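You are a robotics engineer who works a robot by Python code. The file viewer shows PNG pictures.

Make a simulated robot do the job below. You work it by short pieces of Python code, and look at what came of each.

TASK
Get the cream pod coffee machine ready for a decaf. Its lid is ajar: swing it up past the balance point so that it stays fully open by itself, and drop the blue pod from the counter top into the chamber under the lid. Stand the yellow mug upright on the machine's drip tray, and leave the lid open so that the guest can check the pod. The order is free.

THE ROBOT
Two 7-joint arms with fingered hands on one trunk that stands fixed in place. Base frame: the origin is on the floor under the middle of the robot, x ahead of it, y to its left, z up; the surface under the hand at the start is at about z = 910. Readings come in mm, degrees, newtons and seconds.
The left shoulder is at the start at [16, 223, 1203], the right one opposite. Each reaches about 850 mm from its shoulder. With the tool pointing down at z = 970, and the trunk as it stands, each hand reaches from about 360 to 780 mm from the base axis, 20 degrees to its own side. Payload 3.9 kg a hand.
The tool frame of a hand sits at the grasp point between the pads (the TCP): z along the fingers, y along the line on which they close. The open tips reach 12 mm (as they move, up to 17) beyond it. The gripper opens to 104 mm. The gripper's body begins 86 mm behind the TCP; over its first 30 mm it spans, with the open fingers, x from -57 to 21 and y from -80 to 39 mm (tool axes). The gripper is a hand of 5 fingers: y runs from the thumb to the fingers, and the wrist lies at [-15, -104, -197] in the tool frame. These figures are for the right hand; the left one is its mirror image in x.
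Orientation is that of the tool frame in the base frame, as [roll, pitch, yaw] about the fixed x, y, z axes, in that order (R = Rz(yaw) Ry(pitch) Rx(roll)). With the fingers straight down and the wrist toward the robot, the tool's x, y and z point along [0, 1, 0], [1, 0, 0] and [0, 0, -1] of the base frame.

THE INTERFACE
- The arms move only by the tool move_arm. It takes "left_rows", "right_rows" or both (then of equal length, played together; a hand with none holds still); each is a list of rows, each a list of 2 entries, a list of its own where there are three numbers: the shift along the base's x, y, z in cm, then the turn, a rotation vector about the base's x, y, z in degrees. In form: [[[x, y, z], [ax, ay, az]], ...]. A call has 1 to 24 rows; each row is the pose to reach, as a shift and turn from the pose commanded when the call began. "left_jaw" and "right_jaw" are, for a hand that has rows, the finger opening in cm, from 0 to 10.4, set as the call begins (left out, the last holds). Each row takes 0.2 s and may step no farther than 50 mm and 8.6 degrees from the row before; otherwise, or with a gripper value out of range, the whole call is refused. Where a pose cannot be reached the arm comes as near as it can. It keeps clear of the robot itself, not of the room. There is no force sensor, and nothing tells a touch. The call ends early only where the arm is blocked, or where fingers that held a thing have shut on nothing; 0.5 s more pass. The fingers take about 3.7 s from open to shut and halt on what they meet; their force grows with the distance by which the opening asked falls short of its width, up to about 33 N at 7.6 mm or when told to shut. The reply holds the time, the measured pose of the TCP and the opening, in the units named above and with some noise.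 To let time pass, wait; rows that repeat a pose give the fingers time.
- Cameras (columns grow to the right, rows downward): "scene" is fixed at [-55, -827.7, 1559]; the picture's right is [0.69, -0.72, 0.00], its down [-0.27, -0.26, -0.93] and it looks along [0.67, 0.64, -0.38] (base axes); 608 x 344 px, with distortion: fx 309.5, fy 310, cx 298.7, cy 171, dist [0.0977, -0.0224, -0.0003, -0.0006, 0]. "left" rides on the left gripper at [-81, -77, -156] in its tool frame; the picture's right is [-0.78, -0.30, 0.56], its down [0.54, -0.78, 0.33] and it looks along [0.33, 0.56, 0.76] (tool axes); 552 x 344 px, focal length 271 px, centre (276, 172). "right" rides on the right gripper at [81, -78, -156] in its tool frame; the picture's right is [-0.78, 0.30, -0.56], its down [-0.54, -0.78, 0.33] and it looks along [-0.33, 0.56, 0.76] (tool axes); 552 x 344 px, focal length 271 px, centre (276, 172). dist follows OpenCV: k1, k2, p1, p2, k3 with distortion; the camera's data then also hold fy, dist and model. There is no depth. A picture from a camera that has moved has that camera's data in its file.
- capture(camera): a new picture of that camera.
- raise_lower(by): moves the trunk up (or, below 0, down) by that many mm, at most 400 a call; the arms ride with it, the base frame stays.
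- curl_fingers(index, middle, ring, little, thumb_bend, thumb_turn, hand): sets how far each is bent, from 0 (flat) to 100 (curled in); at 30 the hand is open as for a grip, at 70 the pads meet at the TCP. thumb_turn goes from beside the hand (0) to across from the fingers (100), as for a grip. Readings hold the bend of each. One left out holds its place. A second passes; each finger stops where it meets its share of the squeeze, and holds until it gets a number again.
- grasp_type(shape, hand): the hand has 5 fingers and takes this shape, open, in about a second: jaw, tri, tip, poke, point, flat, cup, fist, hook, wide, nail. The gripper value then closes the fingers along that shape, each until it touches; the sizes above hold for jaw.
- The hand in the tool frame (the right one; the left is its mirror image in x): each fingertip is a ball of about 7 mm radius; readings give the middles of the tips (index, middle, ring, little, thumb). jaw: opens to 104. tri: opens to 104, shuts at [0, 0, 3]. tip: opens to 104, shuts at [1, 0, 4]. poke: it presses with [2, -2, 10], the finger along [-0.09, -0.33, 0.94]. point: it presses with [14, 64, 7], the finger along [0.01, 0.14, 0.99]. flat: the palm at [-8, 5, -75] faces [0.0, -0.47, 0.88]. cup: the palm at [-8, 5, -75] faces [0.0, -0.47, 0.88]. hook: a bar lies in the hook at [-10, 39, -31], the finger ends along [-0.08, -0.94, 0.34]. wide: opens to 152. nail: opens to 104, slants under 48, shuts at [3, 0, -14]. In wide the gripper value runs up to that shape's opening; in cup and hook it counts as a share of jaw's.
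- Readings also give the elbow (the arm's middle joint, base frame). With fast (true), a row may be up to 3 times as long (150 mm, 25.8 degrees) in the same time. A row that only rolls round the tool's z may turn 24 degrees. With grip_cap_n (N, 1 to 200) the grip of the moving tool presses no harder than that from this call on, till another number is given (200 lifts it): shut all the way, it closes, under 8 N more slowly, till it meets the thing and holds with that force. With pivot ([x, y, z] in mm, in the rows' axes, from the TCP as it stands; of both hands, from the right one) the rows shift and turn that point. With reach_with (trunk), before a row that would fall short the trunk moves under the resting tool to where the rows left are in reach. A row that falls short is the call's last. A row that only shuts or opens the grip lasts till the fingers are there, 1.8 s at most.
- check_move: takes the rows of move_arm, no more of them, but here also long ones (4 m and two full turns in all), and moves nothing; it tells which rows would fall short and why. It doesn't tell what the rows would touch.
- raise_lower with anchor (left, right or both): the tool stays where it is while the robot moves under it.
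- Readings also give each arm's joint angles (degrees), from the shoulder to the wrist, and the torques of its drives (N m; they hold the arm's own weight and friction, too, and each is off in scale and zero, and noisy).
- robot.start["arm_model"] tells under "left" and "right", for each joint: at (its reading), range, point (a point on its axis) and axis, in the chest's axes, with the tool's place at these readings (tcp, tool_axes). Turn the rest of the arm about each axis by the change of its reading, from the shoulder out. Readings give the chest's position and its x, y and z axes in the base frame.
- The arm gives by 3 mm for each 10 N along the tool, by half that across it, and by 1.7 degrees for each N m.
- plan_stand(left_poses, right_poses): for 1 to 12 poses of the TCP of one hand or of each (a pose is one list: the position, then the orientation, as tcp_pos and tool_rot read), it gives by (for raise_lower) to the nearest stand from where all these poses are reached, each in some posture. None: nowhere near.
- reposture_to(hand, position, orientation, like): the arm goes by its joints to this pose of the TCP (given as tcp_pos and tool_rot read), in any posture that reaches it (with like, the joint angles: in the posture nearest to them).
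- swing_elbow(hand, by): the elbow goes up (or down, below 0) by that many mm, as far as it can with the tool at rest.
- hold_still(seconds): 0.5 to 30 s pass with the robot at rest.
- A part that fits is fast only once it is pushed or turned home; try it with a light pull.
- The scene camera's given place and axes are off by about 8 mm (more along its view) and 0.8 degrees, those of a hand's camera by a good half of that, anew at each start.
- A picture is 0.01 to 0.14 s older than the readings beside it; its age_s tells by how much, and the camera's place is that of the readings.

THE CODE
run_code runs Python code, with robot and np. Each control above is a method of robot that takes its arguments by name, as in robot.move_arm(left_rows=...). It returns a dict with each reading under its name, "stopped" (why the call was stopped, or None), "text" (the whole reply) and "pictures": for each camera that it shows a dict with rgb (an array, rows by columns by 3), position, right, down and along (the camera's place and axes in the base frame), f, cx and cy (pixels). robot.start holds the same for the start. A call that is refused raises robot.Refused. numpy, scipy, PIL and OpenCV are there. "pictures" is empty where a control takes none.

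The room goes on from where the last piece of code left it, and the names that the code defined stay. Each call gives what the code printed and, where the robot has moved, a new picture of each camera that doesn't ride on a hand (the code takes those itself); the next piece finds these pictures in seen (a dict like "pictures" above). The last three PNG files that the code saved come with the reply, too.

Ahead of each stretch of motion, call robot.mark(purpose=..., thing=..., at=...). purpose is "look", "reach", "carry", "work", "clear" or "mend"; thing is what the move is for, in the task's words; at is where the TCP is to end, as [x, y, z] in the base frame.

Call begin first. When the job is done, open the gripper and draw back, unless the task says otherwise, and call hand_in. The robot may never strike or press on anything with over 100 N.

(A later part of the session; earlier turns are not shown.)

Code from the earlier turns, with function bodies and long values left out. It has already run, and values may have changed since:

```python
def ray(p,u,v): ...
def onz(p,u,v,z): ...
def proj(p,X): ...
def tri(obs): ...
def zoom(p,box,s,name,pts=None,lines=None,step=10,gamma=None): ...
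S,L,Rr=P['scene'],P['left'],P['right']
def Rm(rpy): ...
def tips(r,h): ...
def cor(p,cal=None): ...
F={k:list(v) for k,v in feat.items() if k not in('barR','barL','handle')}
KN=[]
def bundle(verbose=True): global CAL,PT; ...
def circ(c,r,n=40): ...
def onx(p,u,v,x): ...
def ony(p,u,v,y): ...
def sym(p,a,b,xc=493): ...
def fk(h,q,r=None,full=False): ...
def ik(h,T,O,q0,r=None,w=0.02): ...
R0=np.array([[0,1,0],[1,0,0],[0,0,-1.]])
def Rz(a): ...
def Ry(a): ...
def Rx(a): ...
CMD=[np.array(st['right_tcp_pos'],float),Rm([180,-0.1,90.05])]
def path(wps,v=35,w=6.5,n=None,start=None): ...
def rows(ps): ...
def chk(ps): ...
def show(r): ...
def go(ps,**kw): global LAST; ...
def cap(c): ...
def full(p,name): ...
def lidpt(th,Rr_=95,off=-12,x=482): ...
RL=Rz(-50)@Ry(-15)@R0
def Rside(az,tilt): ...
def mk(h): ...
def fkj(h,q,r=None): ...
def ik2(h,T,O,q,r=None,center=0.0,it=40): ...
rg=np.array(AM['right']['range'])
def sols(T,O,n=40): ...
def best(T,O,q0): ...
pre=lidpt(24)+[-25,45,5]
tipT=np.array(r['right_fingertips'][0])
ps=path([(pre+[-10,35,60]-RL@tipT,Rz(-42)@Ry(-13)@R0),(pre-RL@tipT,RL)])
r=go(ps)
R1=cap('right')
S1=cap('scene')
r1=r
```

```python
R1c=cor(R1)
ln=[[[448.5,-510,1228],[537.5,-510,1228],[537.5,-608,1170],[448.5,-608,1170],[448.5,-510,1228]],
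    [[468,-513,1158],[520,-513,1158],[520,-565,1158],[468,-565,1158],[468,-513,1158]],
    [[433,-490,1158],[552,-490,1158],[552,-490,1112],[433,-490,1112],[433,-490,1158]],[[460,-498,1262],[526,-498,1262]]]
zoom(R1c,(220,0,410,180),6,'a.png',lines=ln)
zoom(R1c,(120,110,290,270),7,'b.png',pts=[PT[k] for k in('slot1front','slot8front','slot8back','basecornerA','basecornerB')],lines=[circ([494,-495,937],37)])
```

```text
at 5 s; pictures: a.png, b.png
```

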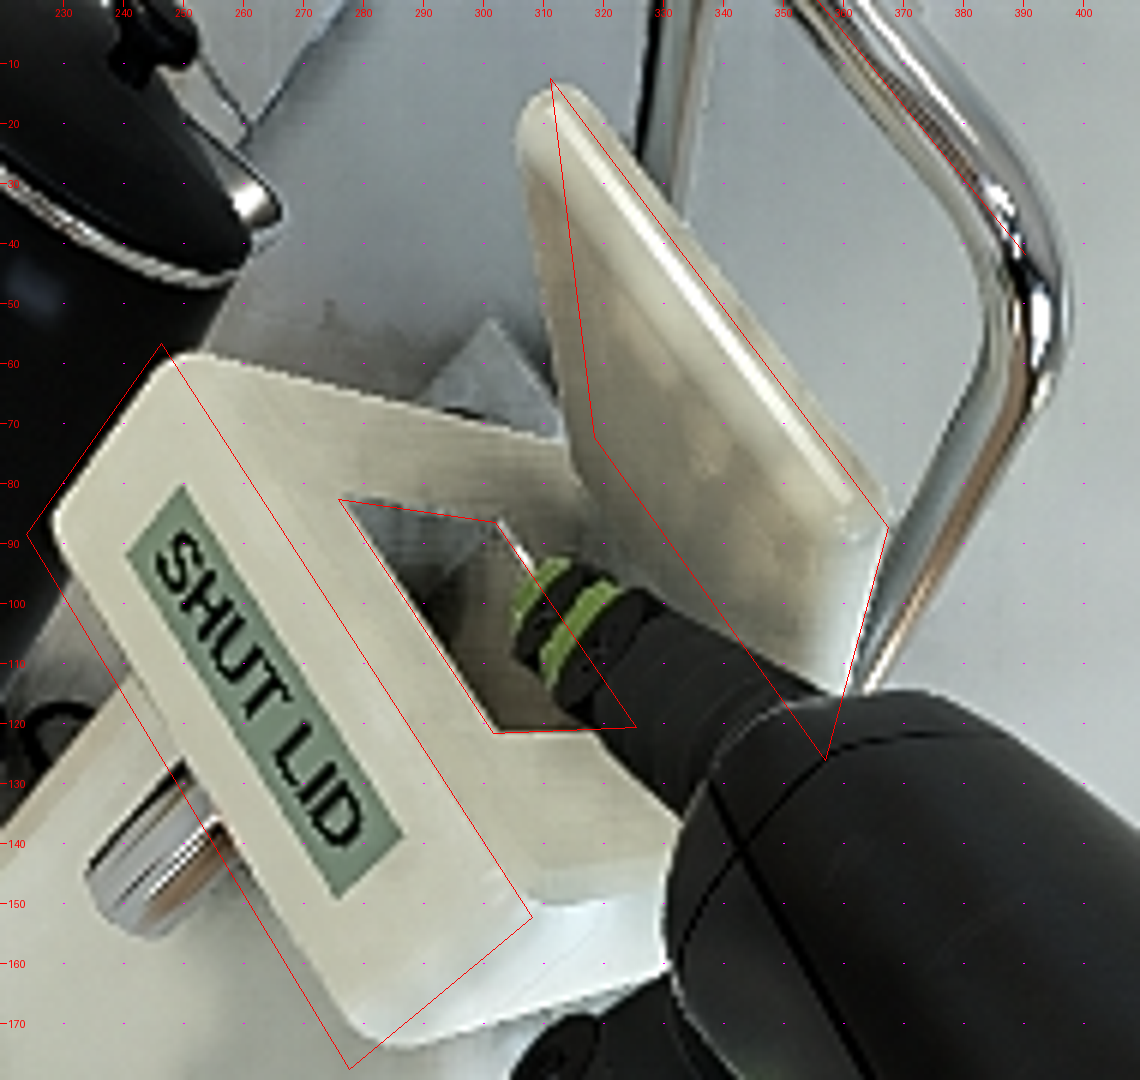

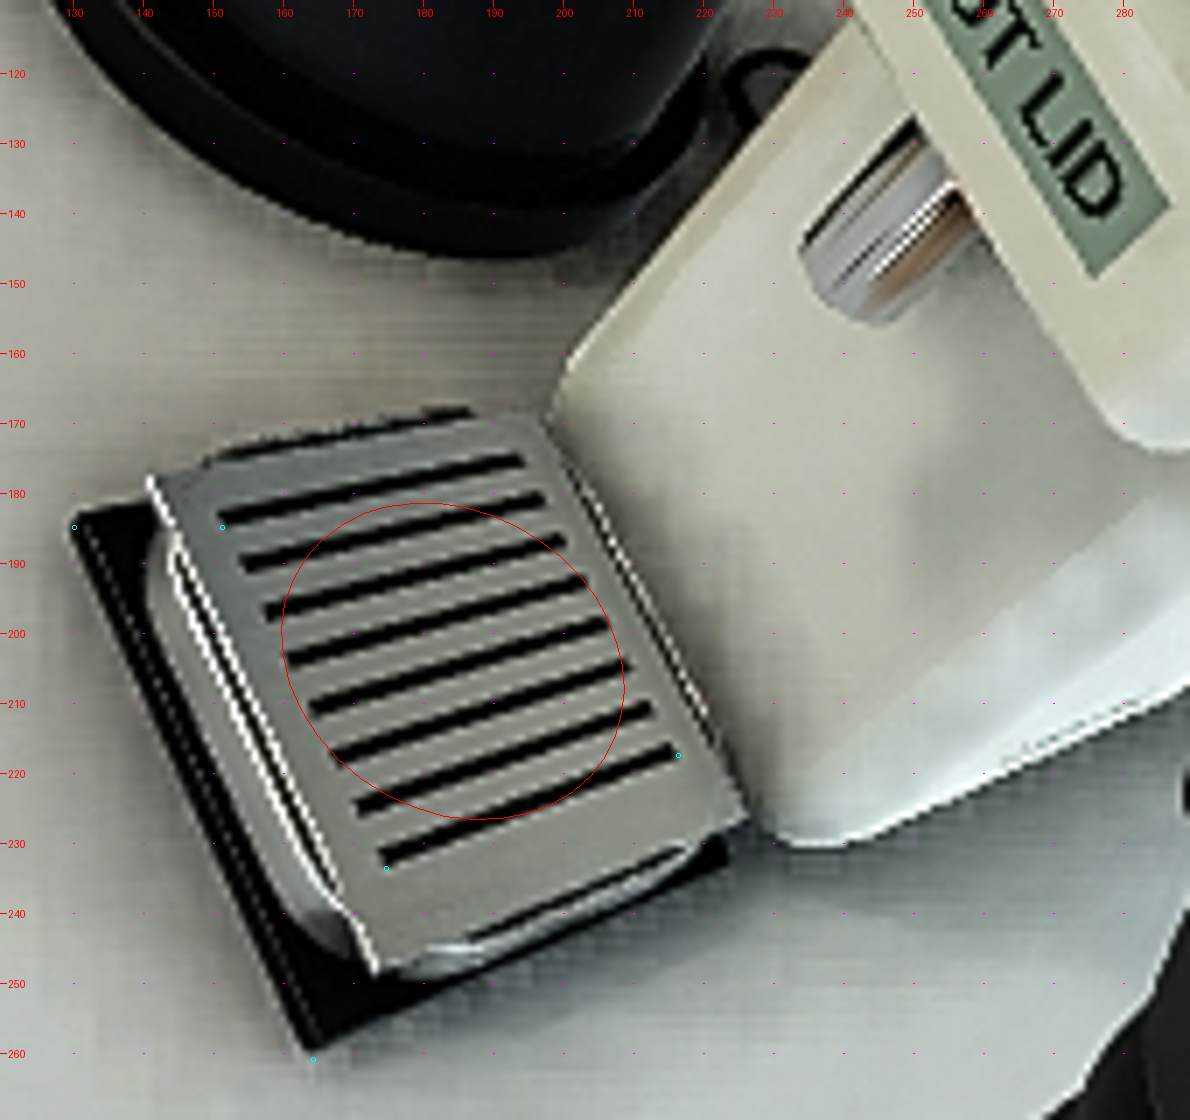

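```python
F['slot1front'].append((R1,150.7,183.5));F['slot8front'].append((R1,174,232.2));F['slot8back'].append((R1,215.5,216.5))
F['basecornerA'].append((R1,129.7,183.2));F['basecornerB'].append((R1,164.2,259.5));F['chamberFR'].append((R1,301.8,121.6))
F['chamberFL']=[(Rr,275,194.3),(R1,276.5,82.5)]
F['orangetop']=F['orangetop'][:2]
KN.append((S1,340.2,224.5,tips(r1,'right')[0],1.0));KN.append((S1,276,248.7,tips(r1,'right')[4],1.0))
bundle(False);R1c=cor(R1)
for k in('slot1front','slot8front','slot8back','basecornerA','basecornerB','chamberFR','chamberFL','mugrim','bluetop','countercorner'):print(k,PT[k].round(1))
zT=PT['slot8front'][2]
print([onz(R1c,*uv,zT).round(1) for uv in[(140.7,177.3),(173.5,249),(226.5,226.3),(196,167.5)]],onz(R1c,302.3,85.7,PT['chamberFR'][2]),'spout',onx(R1c,241,148,494), 'body',onz(R1c,228,226,910))
tipT=np.array(r1['right_fingertips'][0])
wp=[(lidpt(th,98,-13,473)-RL@tipT,RL) for th in(28,36,46,57,68,78)]
ps=path(wp,v=13)
print(np.array([p+o@tipT for p,o in ps]).round());c=chk(ps)
if 'every row' in c['text']:
    robot.mark(purpose='work',thing='lid of the coffee machine',at=ps[-1][0].round().tolist())
    r=go(ps);r2=r
    R2=cap('right');S2=cap('scene')
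    full(R2,'a.png');zoom(cor(S2),(280,130,480,300),6,'b.png',pts=tips(r,'right'))
```

```text
{'scene': array([ 3.9 , -6.01,  0.78,  0.91,  0.07, -0.6 ]), 'left': array([-1.72,  4.73, -4.83,  0.15,  0.04, -0.24]), 'right': array([ 2.33,  2.13, -0.24,  0.09,  0.1 ,  0.11])}
slot1front [ 536.6 -460.1  936.4]
slot8front [ 458.9 -460.5  936.3]
slot8back [ 459.3 -532.6  936.2]
basecornerA [ 554.9 -445.2  911.8]
basecornerB [ 434.3 -444.7  912.3]
chamberFR [ 468.6 -514.2 1158.1]
chamberFL [ 519.9 -512.8 1159.2]
mugrim [ 704.2 -280.3  996.9]
bluetop [ 708.8 -154.3  934. ]
countercorner [308.5   5.4 908.8]
[array([ 549.1, -451. ,  936.3]), array([ 438.3, -449.9,  936.3]), array([ 438.4, -542.1,  936.3]), array([ 548.9, -543. ,  936.3])] [ 522.6193006  -568.46265969 1158.09212313] spout [ 494.  -505.1 1076.4] body [ 442.48432394 -565.77851377  910.        ]
[[ 461. -478. 1198.]
 [ 466. -490. 1198.]
 [ 470. -502. 1198.]
 [ 473. -511. 1198.]
 [ 473. -518. 1204.]
 [ 473. -523. 1216.]
 [ 473. -530. 1227.]
 [ 473. -539. 1236.]
 [ 473. -549. 1244.]
 [ 473. -559. 1250.]
 [ 473. -569. 1255.]
 [ 473. -574. 1257.]]
12 every row is in reach
right fingertips at the last pose, as now bent (base frame): [[472.0, -574.0, 1258.0], [386.0, -502.0, 1243.0], [373.0, -508.0, 1247.0], [364.0, -515.0, 1252.0], [371.0, -470.0, 1191.0]]
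stopped None {'time_s': 8.3, 'tcp_pos': [408.6, -514.7, 1206.6], 'tool_rot': [165.1, 0.1, 40.4], 'finger_gap': 152.6, 'shape': 'fingers', 'bend': [0.0, 90.0, 90.0, 90.0, 30.0, 97.0], 'fingertips': [[13.0, 104.0, -34.8], [-9.1, -14.5, -39.0], [-22.6, -16.6, -44.4], [-33.9, -14.8, -49.7], [-0.1, -59.2, 1.7]], 'joint angles': [9.2, 124.8, 0.0, 114.1, -106.6, 70.2, -98.2], 'joint torques': [6.3, 12.11, 5.66, -3.96, -1.26, -0.08, 0.12], 'elbow': [8.2, -489.9, 1391.5], 'chest position': [-23.6, -3.0, 1203.3]}
err [-0.1 -0.7 -1.7] [0.  0.1 0.4]
at 8 s; pictures: scene, a.png, b.png
```

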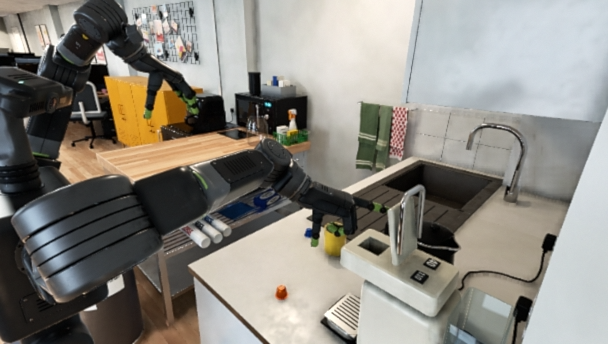

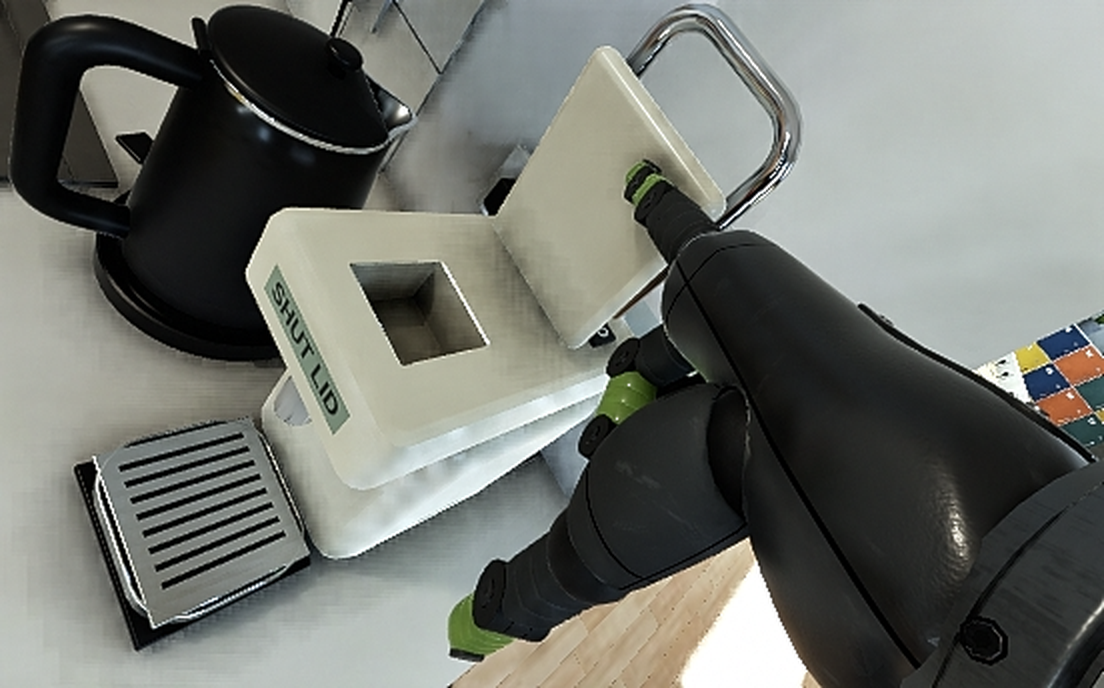

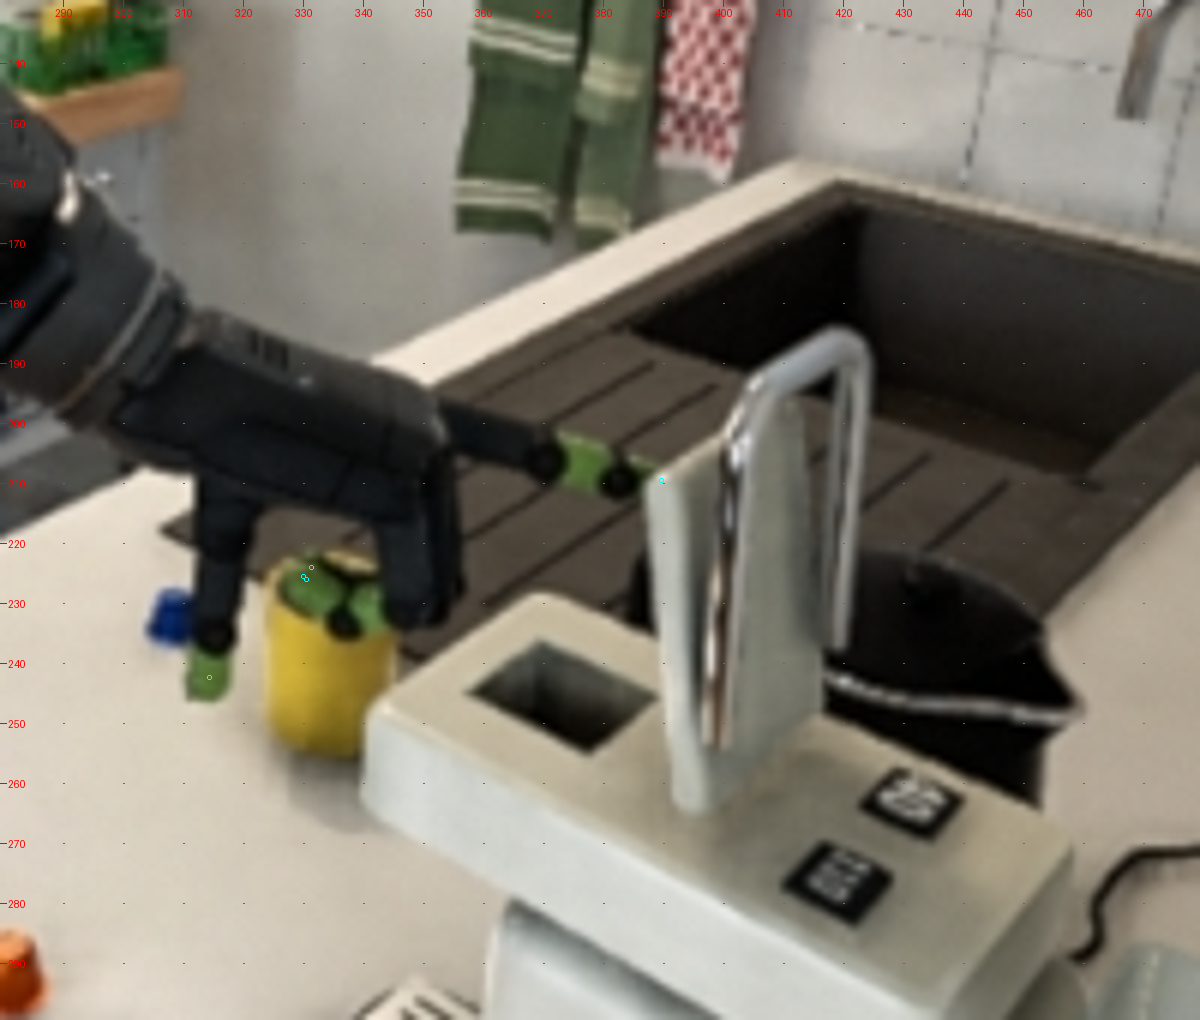

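```python
S2c,R2c=cor(S2),cor(R2)
print('tip',tips(r2,'right')[0])
print('lid corner R',tri([(S2c,390,208.5),(R2c,362.5,102)]),'L',tri([(S2c,409,195),(R2c,303,22.5)]))
print('lid bottom R',tri([(S2c,394.5,265),(R2c,286.5,174)]))
print('bar',onx(S2c,412.5,189.5,494),onx(R2c,374,30,494))
def lidlines(th,H=H,Ll=115,t0=-5,t1=6):
    a=np.radians(th);u=np.array([np.cos(a),np.sin(a)]);n=np.array([-np.sin(a),np.cos(a)])
    f=lambda x,l,t:[x,*(H+l*u+t*n)]
    return [[f(449,0,t),f(449,Ll,t),f(539,Ll,t),f(539,0,t),f(449,0,t)] for t in(t0,t1)]+[[f(460,143.4,27),f(528,143.4,27)]]
zoom(R2c,(160,0,410,200),5,'a.png',lines=lidlines(77),pts=tips(r2,'right'))
zoom(S2c,(345,175,445,275),10,'b.png',lines=lidlines(77))
print(tri([(S2c,357.3,244.7),(R2c,200.5,182)]),tri([(S2c,377.5,255.3),(R2c,244.5,172)]),tri([(S2c,369.5,236),(R2c,174,131.5)]),tri([(S2c,389.5,245.5),(R2c,221,129.7)]))
```

```text
tip [ 477.91877195 -575.92871951 1266.94891683]
lid corner R (array([ 451.1, -588.8, 1284. ]), [0.4, 0.4]) L (array([ 535.9, -585.6, 1283.4]), [0.3, 0.3])
lid bottom R (array([ 450.4, -612.4, 1169.1]), [0.0, 0.0])
bar [ 494.  -608.  1316.5] [ 494.  -605.  1318.3]
(array([ 469.1, -514.5, 1158. ]), [0.3, 0.3]) (array([ 467.8, -566.4, 1158.7]), [0.5, 0.5]) (array([ 521.9, -513.9, 1157.2]), [0.9, 0.9]) (array([ 519.5, -566.4, 1158.7]), [1.3, 1.3])
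at 8 s; pictures: a.png, b.png
```

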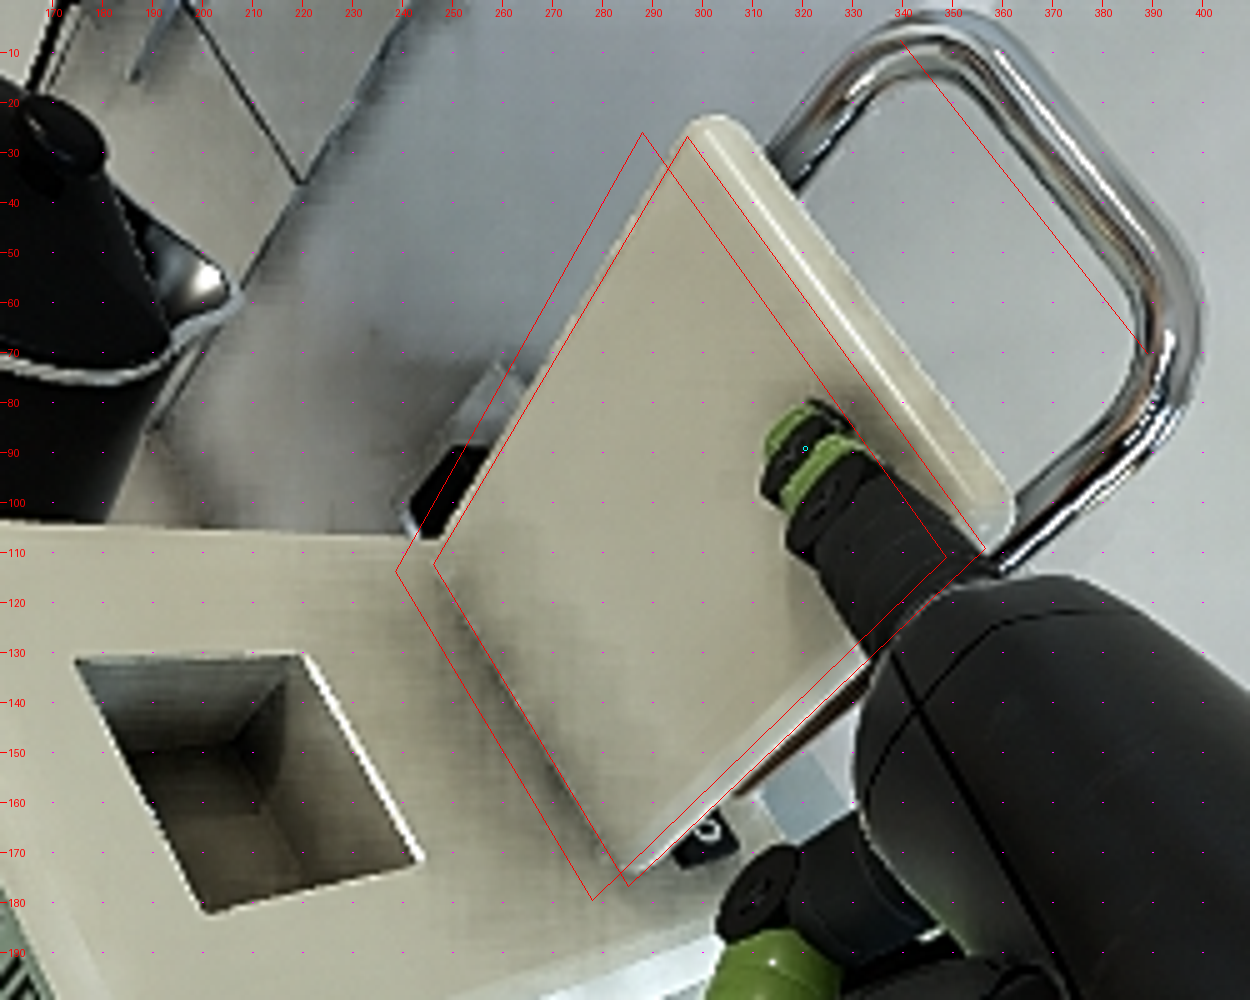

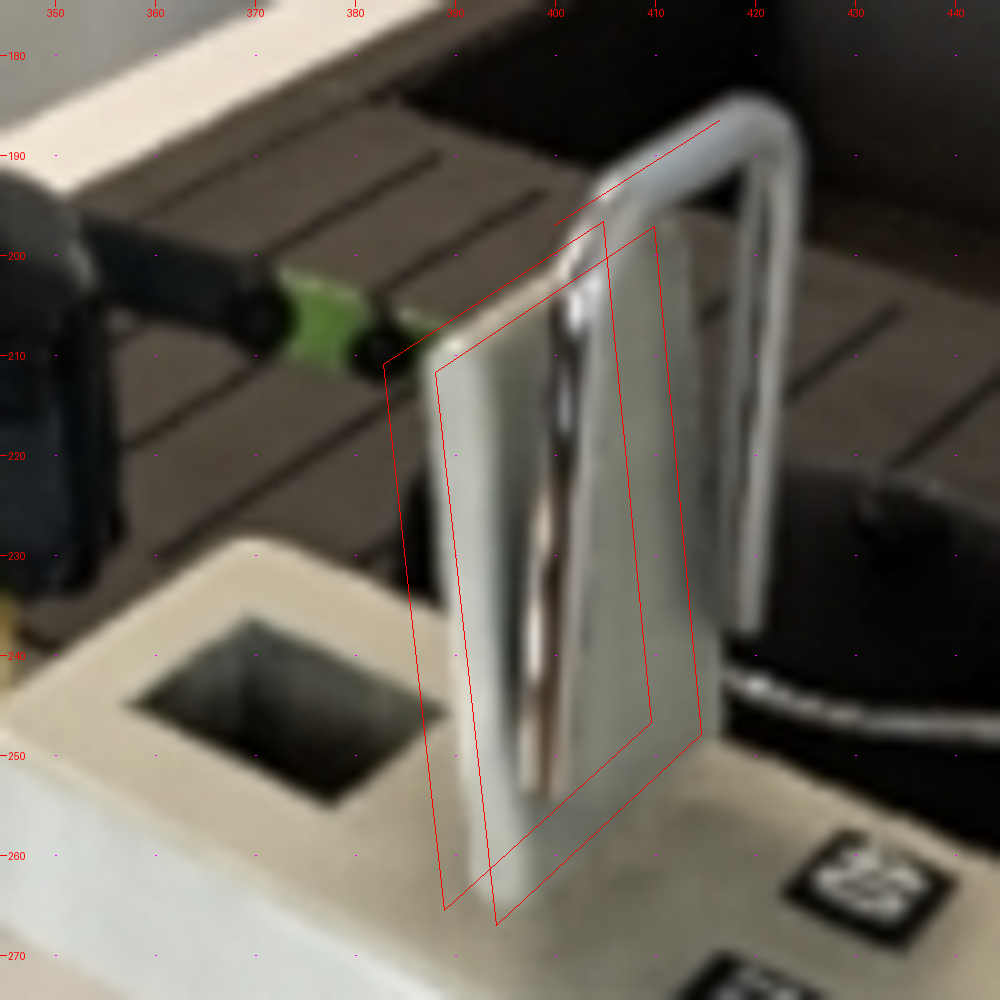

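```python
H=np.array([-613,1167.])
t0=tips(r2,'right')[0]
def arcd(t0,d):
    a=np.radians(d);v=t0[1:]-H
    w=np.array([v[0]*np.cos(a)-v[1]*np.sin(a),v[0]*np.sin(a)+v[1]*np.cos(a)]);return np.r_[0,w-v]
ps=[(CMD[0]+arcd(t0,d)*[1,1,.7],RL) for d in(3,7.5,11.5,14.5)]
robot.mark(purpose='work',thing='lid of the coffee machine',at=ps[-1][0].round().tolist())
r=go(ps);r3=r
R3=cap('right');S3=cap('scene')
full(R3,'a.png');zoom(cor(S3),(300,150,500,320),6,'b.png',pts=tips(r,'right'),lines=lidlines(92,H,118))
print(tips(r,'right')[0])
```

```text
stopped None {'time_s': 9.8, 'tcp_pos': [409.7, -539.9, 1212.2], 'tool_rot': [165.0, 0.1, 40.3], 'finger_gap': 151.3, 'shape': 'fingers', 'bend': [0.0, 90.0, 90.0, 90.0, 30.0, 97.0], 'fingertips': [[12.1, 103.0, -32.7], [-9.1, -14.5, -39.0], [-22.6, -16.6, -44.4], [-33.9, -14.8, -49.7], [-0.1, -59.2, 1.7]], 'joint angles': [11.3, 123.3, -2.4, 110.5, -106.6, 68.9, -102.9], 'joint torques': [5.8, 12.78, 6.28, -3.63, -0.92, -0.27, 0.04], 'elbow': [3.9, -497.0, 1384.4], 'chest position': [-23.5, -3.1, 1203.3]}
err [ 1.   0.3 -0.4] [-0.1  0.1  0.3]
[ 477.88112049 -601.43149884 1270.42292898]
at 10 s; pictures: scene, a.png, b.png
```

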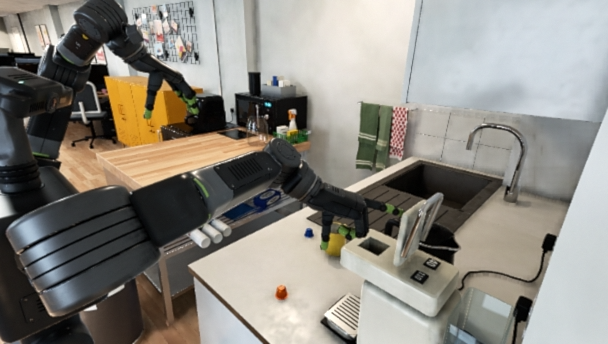

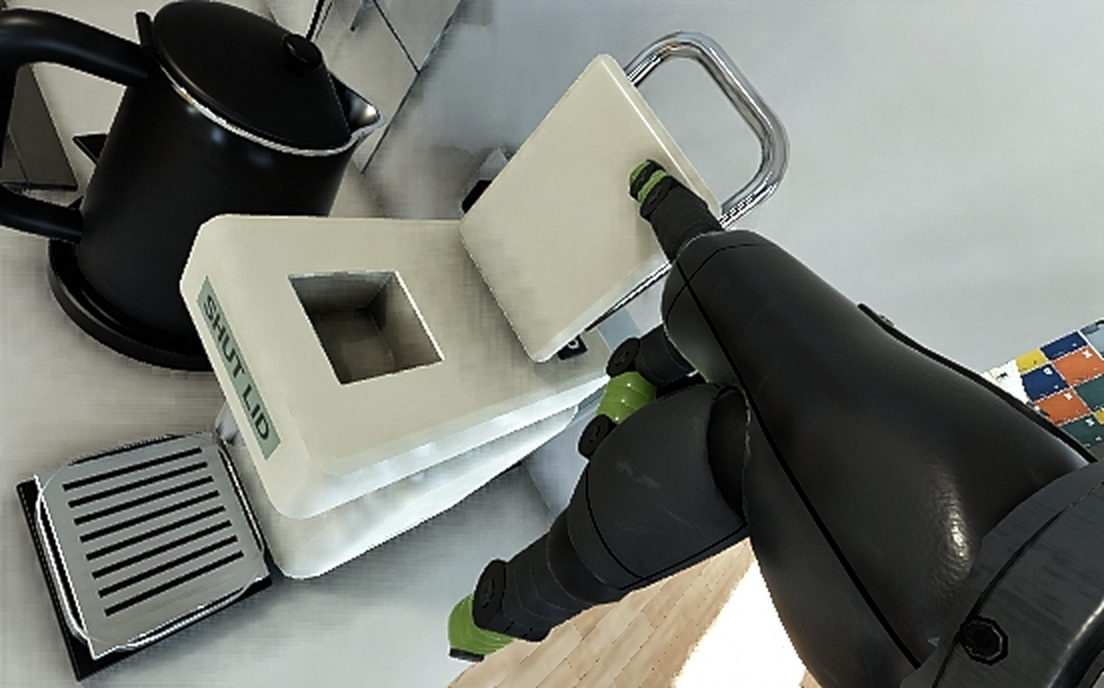

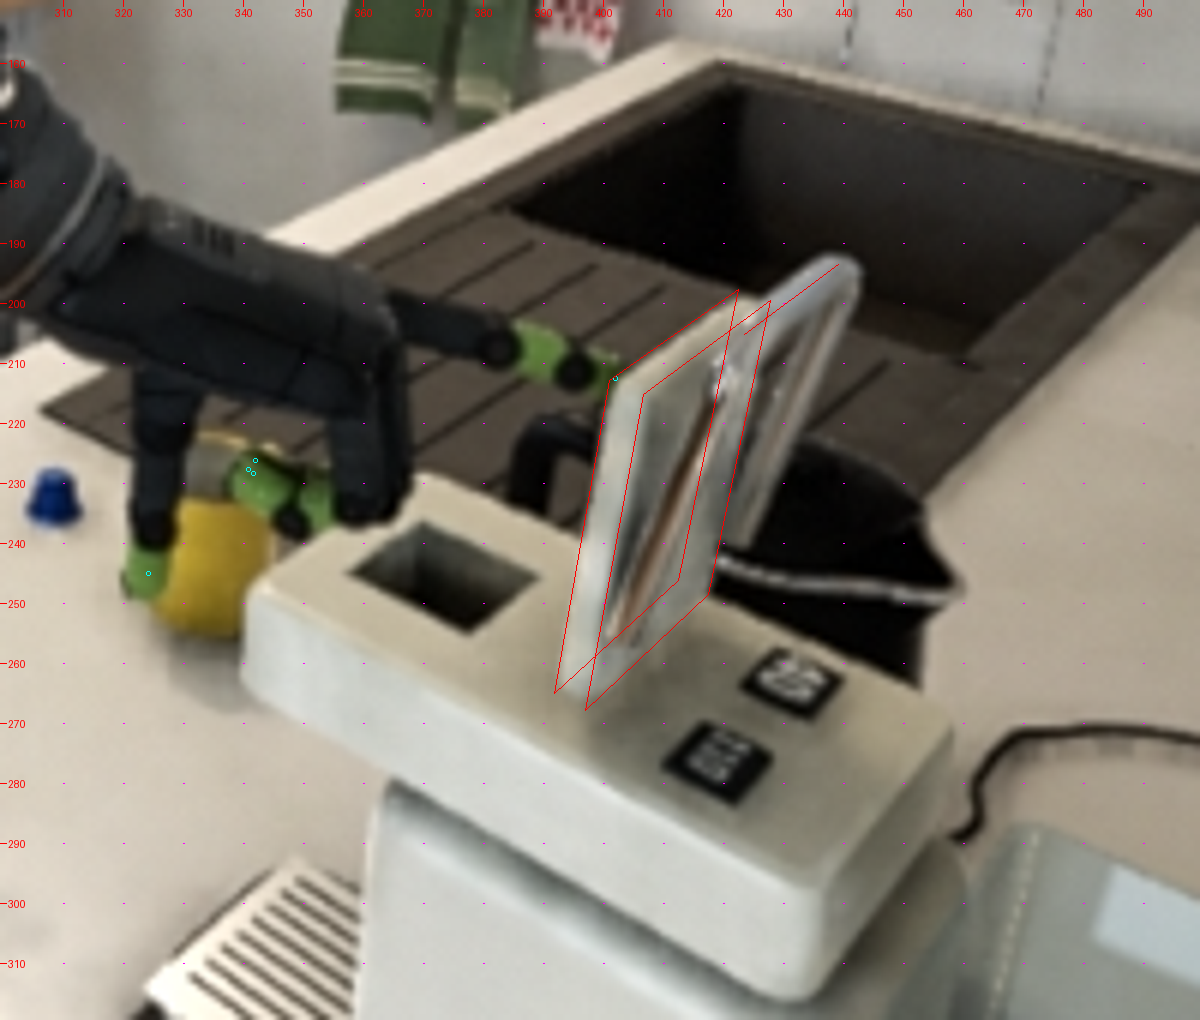

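```python
t0=tips(r3,'right')[0]
ps=[(CMD[0]+arcd(t0,d),RL) for d in(2.5,6,8.5)]
robot.mark(purpose='work',thing='lid of the coffee machine',at=ps[-1][0].round().tolist())
r=go(ps);r4=r
R4=cap('right');S4=cap('scene')
full(R4,'a.png');zoom(cor(S4),(300,150,500,320),6,'b.png',pts=tips(r,'right'),lines=lidlines(100.5,H,118))
print(tips(r,'right')[0])
```

```text
stopped None {'time_s': 11.0, 'tcp_pos': [408.4, -551.8, 1212.4], 'tool_rot': [164.5, 0.3, 41.3], 'finger_gap': 141.5, 'shape': 'fingers', 'bend': [2.0, 90.0, 90.0, 90.0, 30.0, 97.0], 'fingertips': [[14.3, 94.7, -24.2], [-9.1, -14.5, -39.0], [-22.6, -16.6, -44.4], [-33.9, -14.8, -49.7], [-0.1, -59.2, 1.7]], 'joint angles': [13.2, 122.1, -4.6, 109.1, -107.2, 67.3, -106.1], 'joint torques': [6.96, 12.68, 3.63, -7.68, -2.34, 0.77, 0.47], 'elbow': [-0.0, -502.8, 1378.6], 'chest position': [-25.3, 0.6, 1202.6]}
err [-0.3  3.8 -0.8] [-0.6 -0.1  1.3]
[ 475.29485059 -605.89272244 1260.95179033]
at 11 s; pictures: scene, a.png, b.png
```

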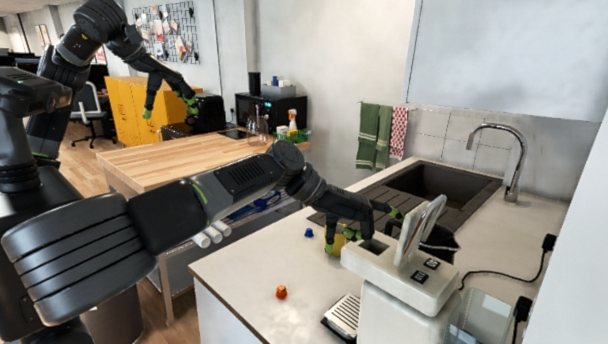

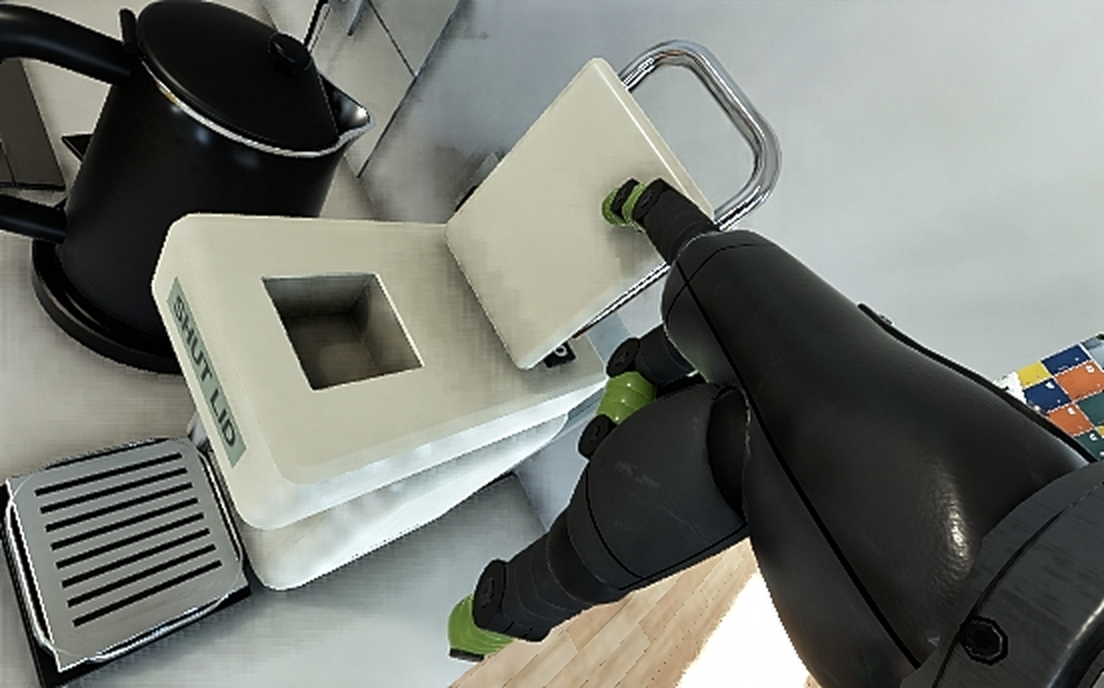

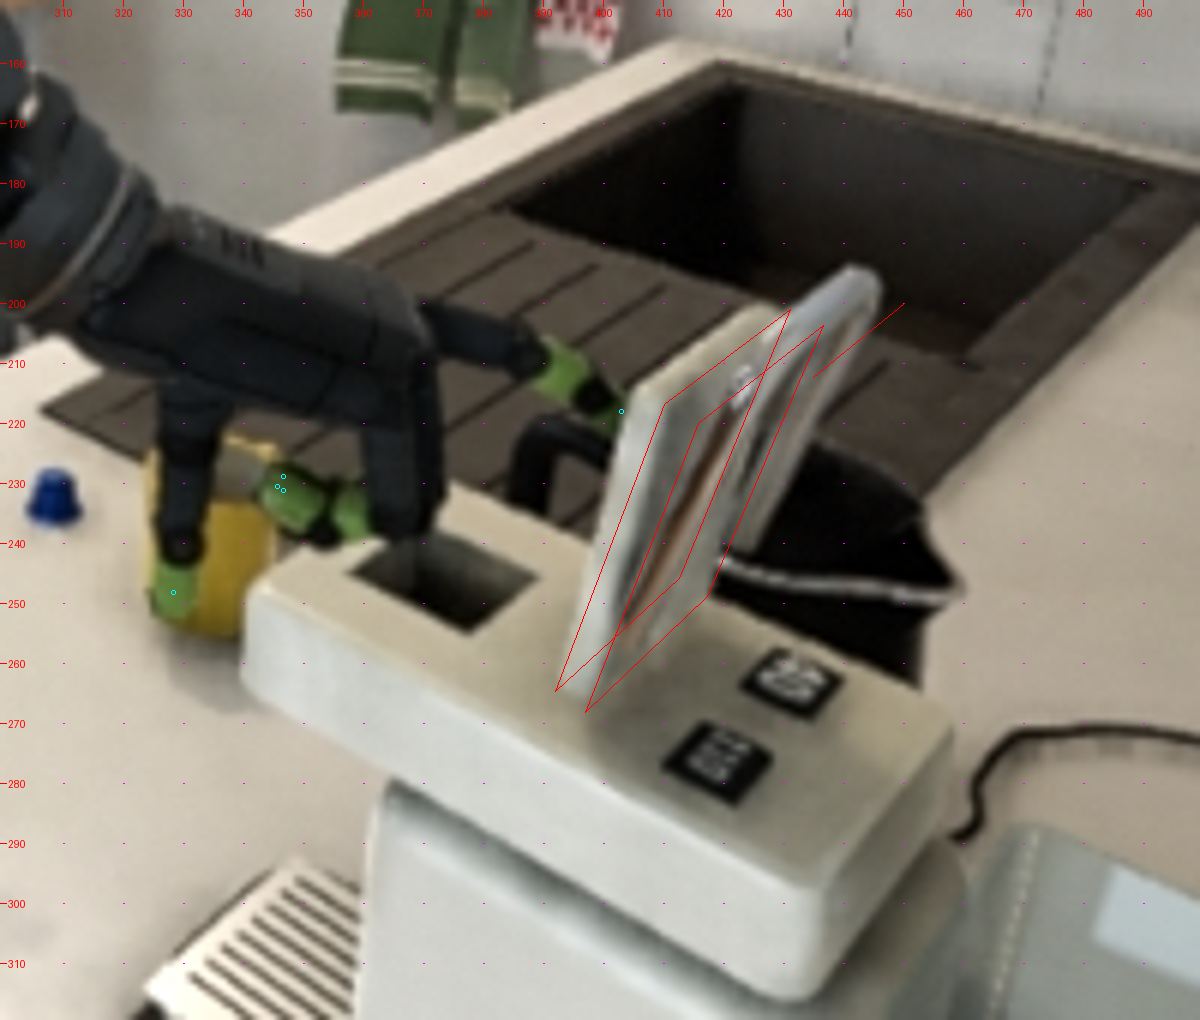

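```python
Rp=Rz(-12)@Rx(-10)@R0
POD=np.array([708.6,-154.4,910])
wd=([455,-400,1225],Rz(-40)@Ry(-10)@R0)
ps=path([(CMD[0]+[0,45,3],RL),wd],v=32)
c=chk(ps)
q=np.array(r4['right_joint angles'])
for a,b in ps: q,e,_=ik2('right',a,b,q)
above=np.array([700,-148,1030.])
qg,e,_=ik2('right',above,Rp,[96,18,-98,50,-104,57,-130],center=25,it=150);print(q.round(),qg.round(),e)
for s in np.linspace(0,1,11):
    T,O,pts,_=fkj('right',q+(qg-q)*s);print(T.round(),O[:,2].round(2),'elbow',pts[3].round(),'wrist',pts[5].round())
robot.mark(purpose='clear',thing='lid of the coffee machine',at=wd[0])
r=go(ps,right_jaw=6.0);r5=r
R5=cap('right');S5=cap('scene')
full(R5,'a.png');zoom(cor(S5),(280,150,480,320),6,'b.png',pts=tips(r,'right'),lines=lidlines(95,H,118))
```

```text
7 every row is in reach
right fingertips at the last pose, as now bent (base frame): [[531.0, -446.0, 1265.0], [433.0, -394.0, 1261.0], [421.0, -402.0, 1266.0], [415.0, -411.0, 1271.0], [409.0, -362.0, 1213.0]]
[ -7. 135.  18. 110. -93.  67. -99.] [  99.   10. -104.   45. -111.   68. -130.] 0.000822828688187894
[ 455. -400. 1225.] [ 0.13 -0.11 -0.98] elbow [  66. -448. 1433.] wrist [ 340. -323. 1401.]
[ 437. -503. 1214.] [ 0.19  0.03 -0.98] elbow [  27. -496. 1381.] wrist [ 324. -435. 1394.]
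[ 421. -571. 1159.] [ 0.23  0.18 -0.96] elbow [  10. -529. 1314.] wrist [ 311. -523. 1348.]
[ 424. -593. 1079.] [ 0.23  0.33 -0.91] elbow [  19. -546. 1243.] wrist [ 319. -575. 1275.]
[ 450. -569.  996.] [ 0.18  0.47 -0.86] elbow [  52. -546. 1180.] wrist [ 353. -583. 1197.]
[ 492. -508.  931.] [ 0.08  0.56 -0.82] elbow [ 105. -528. 1134.] wrist [ 408. -549. 1134.]
[ 540. -424.  893.] [-0.04  0.58 -0.81] elbow [ 169. -496. 1111.] wrist [ 472. -482. 1098.]
[ 586. -336.  885.] [-0.16  0.51 -0.84] elbow [ 233. -449. 1114.] wrist [ 531. -394. 1094.]
[ 627. -258.  904.] [-0.22  0.35 -0.91] elbow [ 288. -392. 1141.] wrist [ 575. -296. 1119.]
[ 665. -196.  951.] [-0.18  0.11 -0.98] elbow [ 325. -327. 1186.] wrist [ 599. -198. 1165.]
[ 700. -148. 1030.] [-0.04 -0.17 -0.98] elbow [ 339. -258. 1240.] wrist [ 602. -107. 1227.]
stopped None {'time_s': 12.9, 'tcp_pos': [455.4, -401.3, 1224.8], 'tool_rot': [170.1, 0.0, 50.0], 'finger_gap': 59.2, 'shape': 'jaw', 'bend': [47.0, 47.0, 47.0, 47.0, 48.0, 100.0], 'fingertips': [[5.5, 37.1, 4.6], [-11.1, 37.3, 4.3], [-26.4, 37.0, -0.1], [-41.6, 39.3, -11.9], [-0.2, -37.1, 3.0]], 'joint angles': [-7.4, 134.0, 20.4, 110.2, -93.3, 69.2, -99.1], 'joint torques': [8.7, 8.3, 4.89, -4.08, -0.98, -0.4, 0.04], 'elbow': [67.6, -458.3, 1430.6], 'chest position': [-23.4, -2.7, 1204.1]}
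err [ 0.4 -1.3 -0.2] [ 0.1  0.1 -0. ]
at 13 s; pictures: scene, a.png, b.png
```

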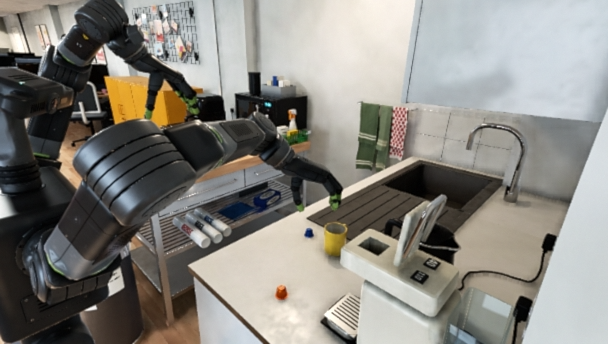

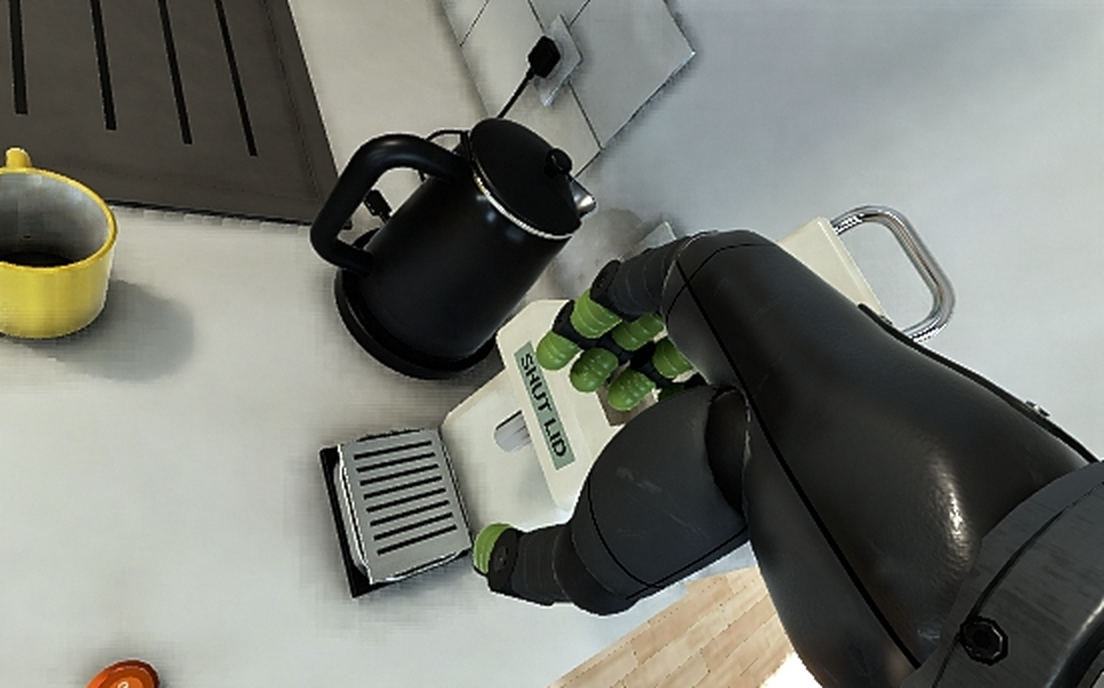

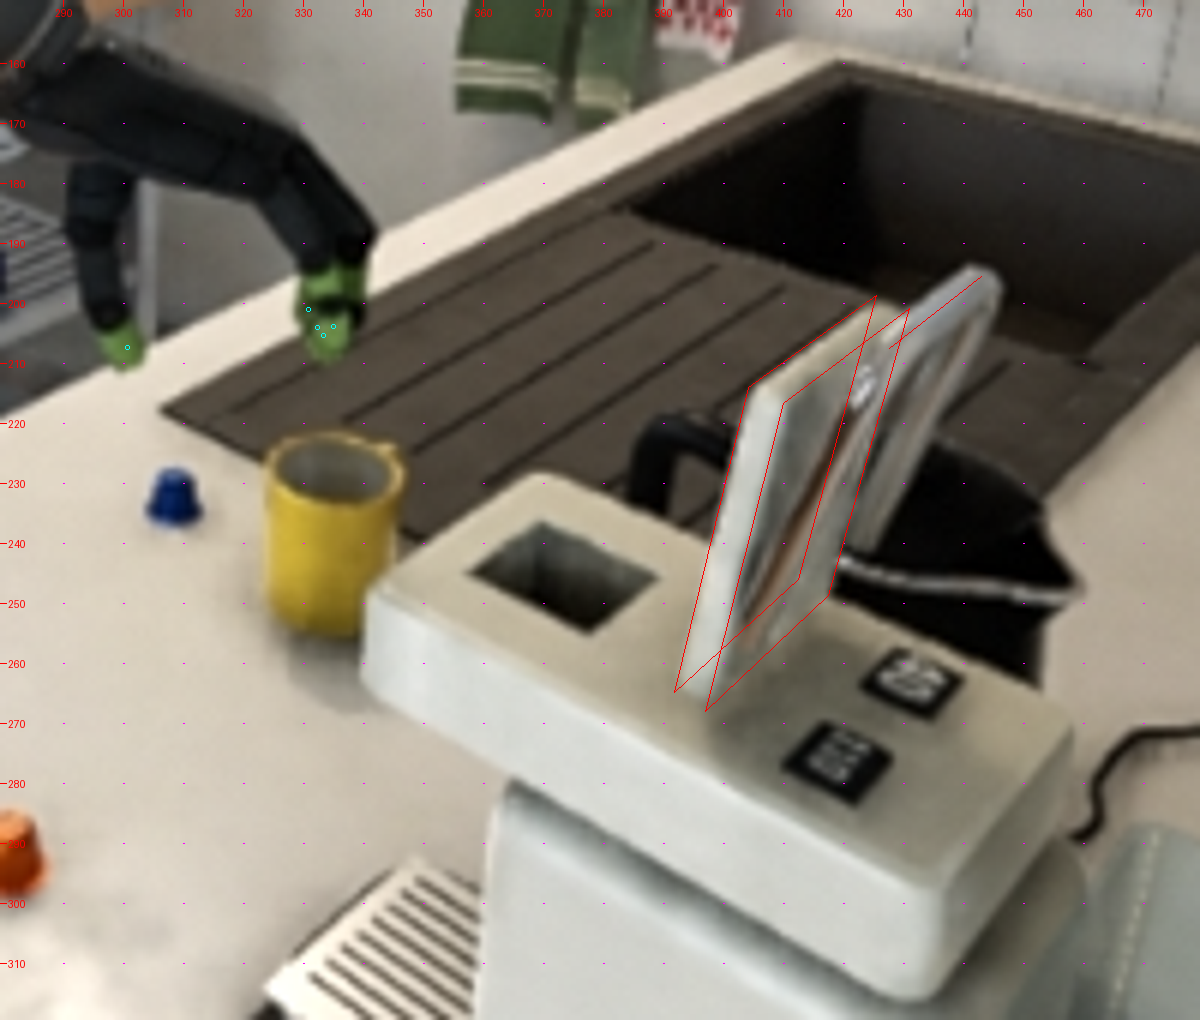

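```python
q0=np.array(r5['right_joint angles'])
def family(T,O,q,n=60,step=3):
    out=[]
    q,e,_=ik2('right',T,O,q,center=10,it=60)
    if e>1: return out
    for sg in(1,-1):
        qq=q.copy();pv=None
        for i in range(n):
            J=fkj('right',qq)[3];v=np.linalg.svd(J)[2][-1]
            if pv is None: v=v*sg*np.sign(v[0])
            elif v@pv<0: v=-v
            pv=v;qn,e,_=ik2('right',T,O,qq+v*step,it=6)
            if e>1 or np.minimum(qn-rg[:,0],rg[:,1]-qn).min()<5: break
            qq=qn;out.append(qq)
    return out
def evalp(qa,qb):
    Ts=np.array([fkj('right',qa+(qb-qa)*s)[0] for s in np.linspace(0,1,13)])
    d=Ts[-1]-Ts[0];u=np.clip((Ts-Ts[0])@d/max(d@d,1e-6),0,1)
    return np.linalg.norm(Ts-Ts[0]-u[:,None]*d,axis=1).max(),min(Ts[0,2],Ts[-1,2])-Ts[:,2].min(),Ts[:,1].min(),np.linalg.norm(np.diff(Ts,axis=0),axis=1).sum()
for T,O in [([455,-400,1225],wd[1]),([500,-330,1200],Rz(-30)@R0),([560,-270,1170],Rz(-25)@Rx(-5)@R0),([640,-200,1120],Rp),([450,-300,1120],Rz(-25)@R0),([420,-330,1060],Rz(-25)@R0)]:
    fam=family(np.array(T,float),O,[110,50,-95,90,-110,90,-120])
    ev=[(evalp(q0,q),q) for q in fam];ev.sort(key=lambda x:x[0][0])
    print(T,len(fam),[(np.round(e).tolist(),q.round().tolist()) for e,q in ev[:1]])
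fam=family(np.array([455,-400,1225.]),wd[1],q0)
for q in fam[::4]: print(q.round(),fkj('right',q)[2][3].round())
zoom(R5,(0,60,100,190),8,'a.png',gamma=0.6)
```

```text
[455, -400, 1225] 32 [([182.0, 126.0, -542.0, 547.0], [162.0, 58.0, -141.0, 111.0, -102.0, 84.0, -101.0])]
[500, -330, 1200] 37 [([168.0, 124.0, -529.0, 595.0], [153.0, 45.0, -141.0, 100.0, -87.0, 71.0, -109.0])]
[560, -270, 1170] 40 [([181.0, 132.0, -531.0, 668.0], [140.0, 33.0, -136.0, 89.0, -87.0, 69.0, -110.0])]
[640, -200, 1120] 51 [([225.0, 144.0, -548.0, 787.0], [123.0, 20.0, -128.0, 70.0, -90.0, 64.0, -124.0])]
[450, -300, 1120] 42 [([162.0, 31.0, -512.0, 433.0], [79.0, 58.0, -51.0, 119.0, -121.0, 109.0, -110.0])]
[420, -330, 1060] 53 [([141.0, 4.0, -495.0, 374.0], [49.0, 60.0, -27.0, 127.0, -131.0, 109.0, -117.0])]
[-10. 129.  27. 111. -97.  75. -99.] [  77. -474. 1407.]
[ -7. 134.  20. 111. -94.  69. -99.] [  69. -455. 1431.]
[ -4. 140.  13. 111. -89.  62. -99.] [  62. -431. 1454.]
[ -15.  124.   35.  111. -100.   81. -100.] [  87. -489. 1384.]
[ -20.  120.   43.  111. -103.   86. -101.] [  96. -499. 1363.]
[ -26.  118.   51.  111. -106.   90. -102.] [ 106. -507. 1345.]
[ -33.  116.   60.  111. -108.   93. -104.] [ 114. -512. 1328.]
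[ -40.  114.   69.  111. -111.   97. -105.] [ 123. -515. 1313.]
[ -47.  113.   78.  111. -113.  100. -106.] [ 131. -517. 1299.]
[ -54.  113.   86.  111. -115.  103. -107.] [ 139. -518. 1285.]
at 13 s; pictures: a.png
```

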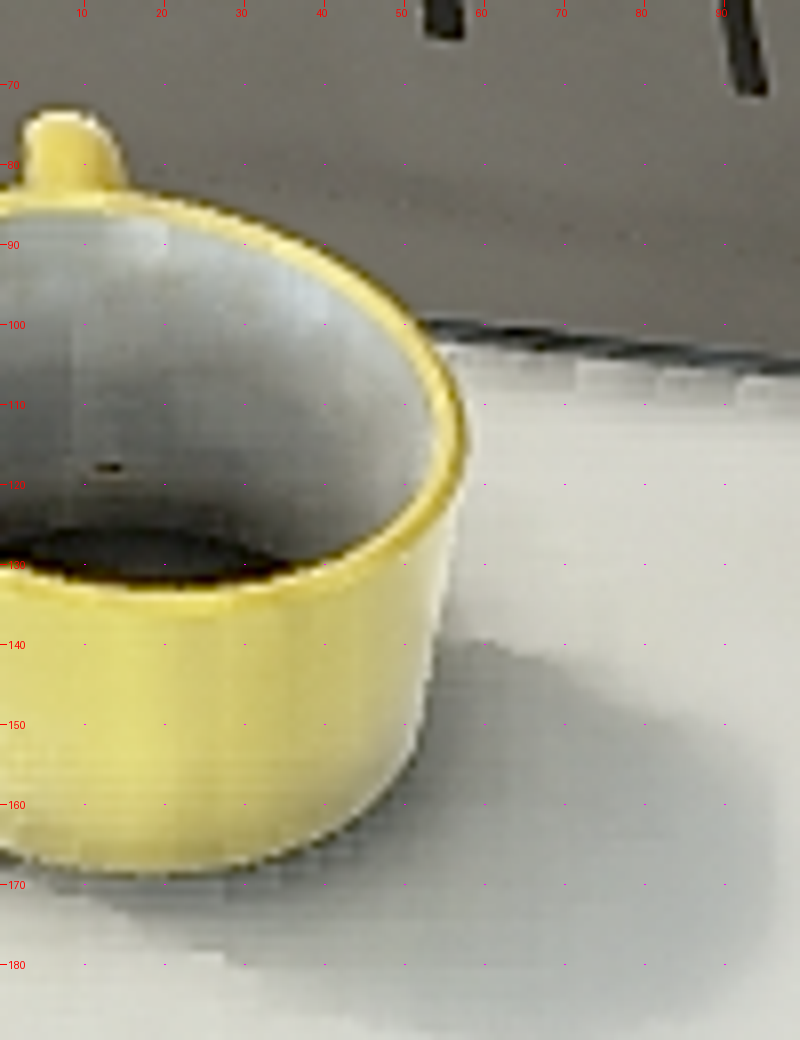

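```python
Wt=np.array([-15,-104,-197.])
for W,pitch in [([235,-350,1270],30),([215,-350,1260],30),([230,-370,1230],30),([200,-370,1280],25),([240,-360,1200],35),([215,-380,1200],35),([200,-400,1250],20),([260,-400,1220],35)]:
    O=Rz(-10)@Ry(-pitch)@R0;T=np.array(W)-O@Wt
    ps=path([(T,O),(above,Rp)],v=36)
    c=robot.check_move(right_rows=rows(ps[:24]));print(W,T.round(),len(ps),c['text'].split('\n')[0])
print(c.keys())
```

```text
[235, -350, 1270] [ 423. -368. 1151.] 18 right hand would fall short: row 16, 17, 18 (row 16: joint 1, 2 at its end (1 is at the shoulder); short by 46.0 mm and 3.0 degrees; another posture of the arm reaches the last pose; with reach_with the robot looks for a place from which the rows are in reach)
[215, -350, 1260] [ 403. -368. 1141.] 18 every row is in reach
[230, -370, 1230] [ 418. -388. 1111.] 18 every row is in reach
[200, -370, 1280] [ 377. -386. 1145.] 19 every row is in reach
[240, -360, 1200] [ 438. -380. 1098.] 18 every row is in reach
[215, -380, 1200] [ 413. -400. 1098.] 19 every row is in reach
[200, -400, 1250] [ 365. -414. 1100.] 19 every row is in reach
[260, -400, 1220] [ 458. -420. 1118.] 18 every row is in reach
dict_keys(['stopped', 'text', 'every row is in reach', 'right fingertips at the last pose, as now bent (base frame)', 'pictures'])
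at 13 s; pictures: scene
```

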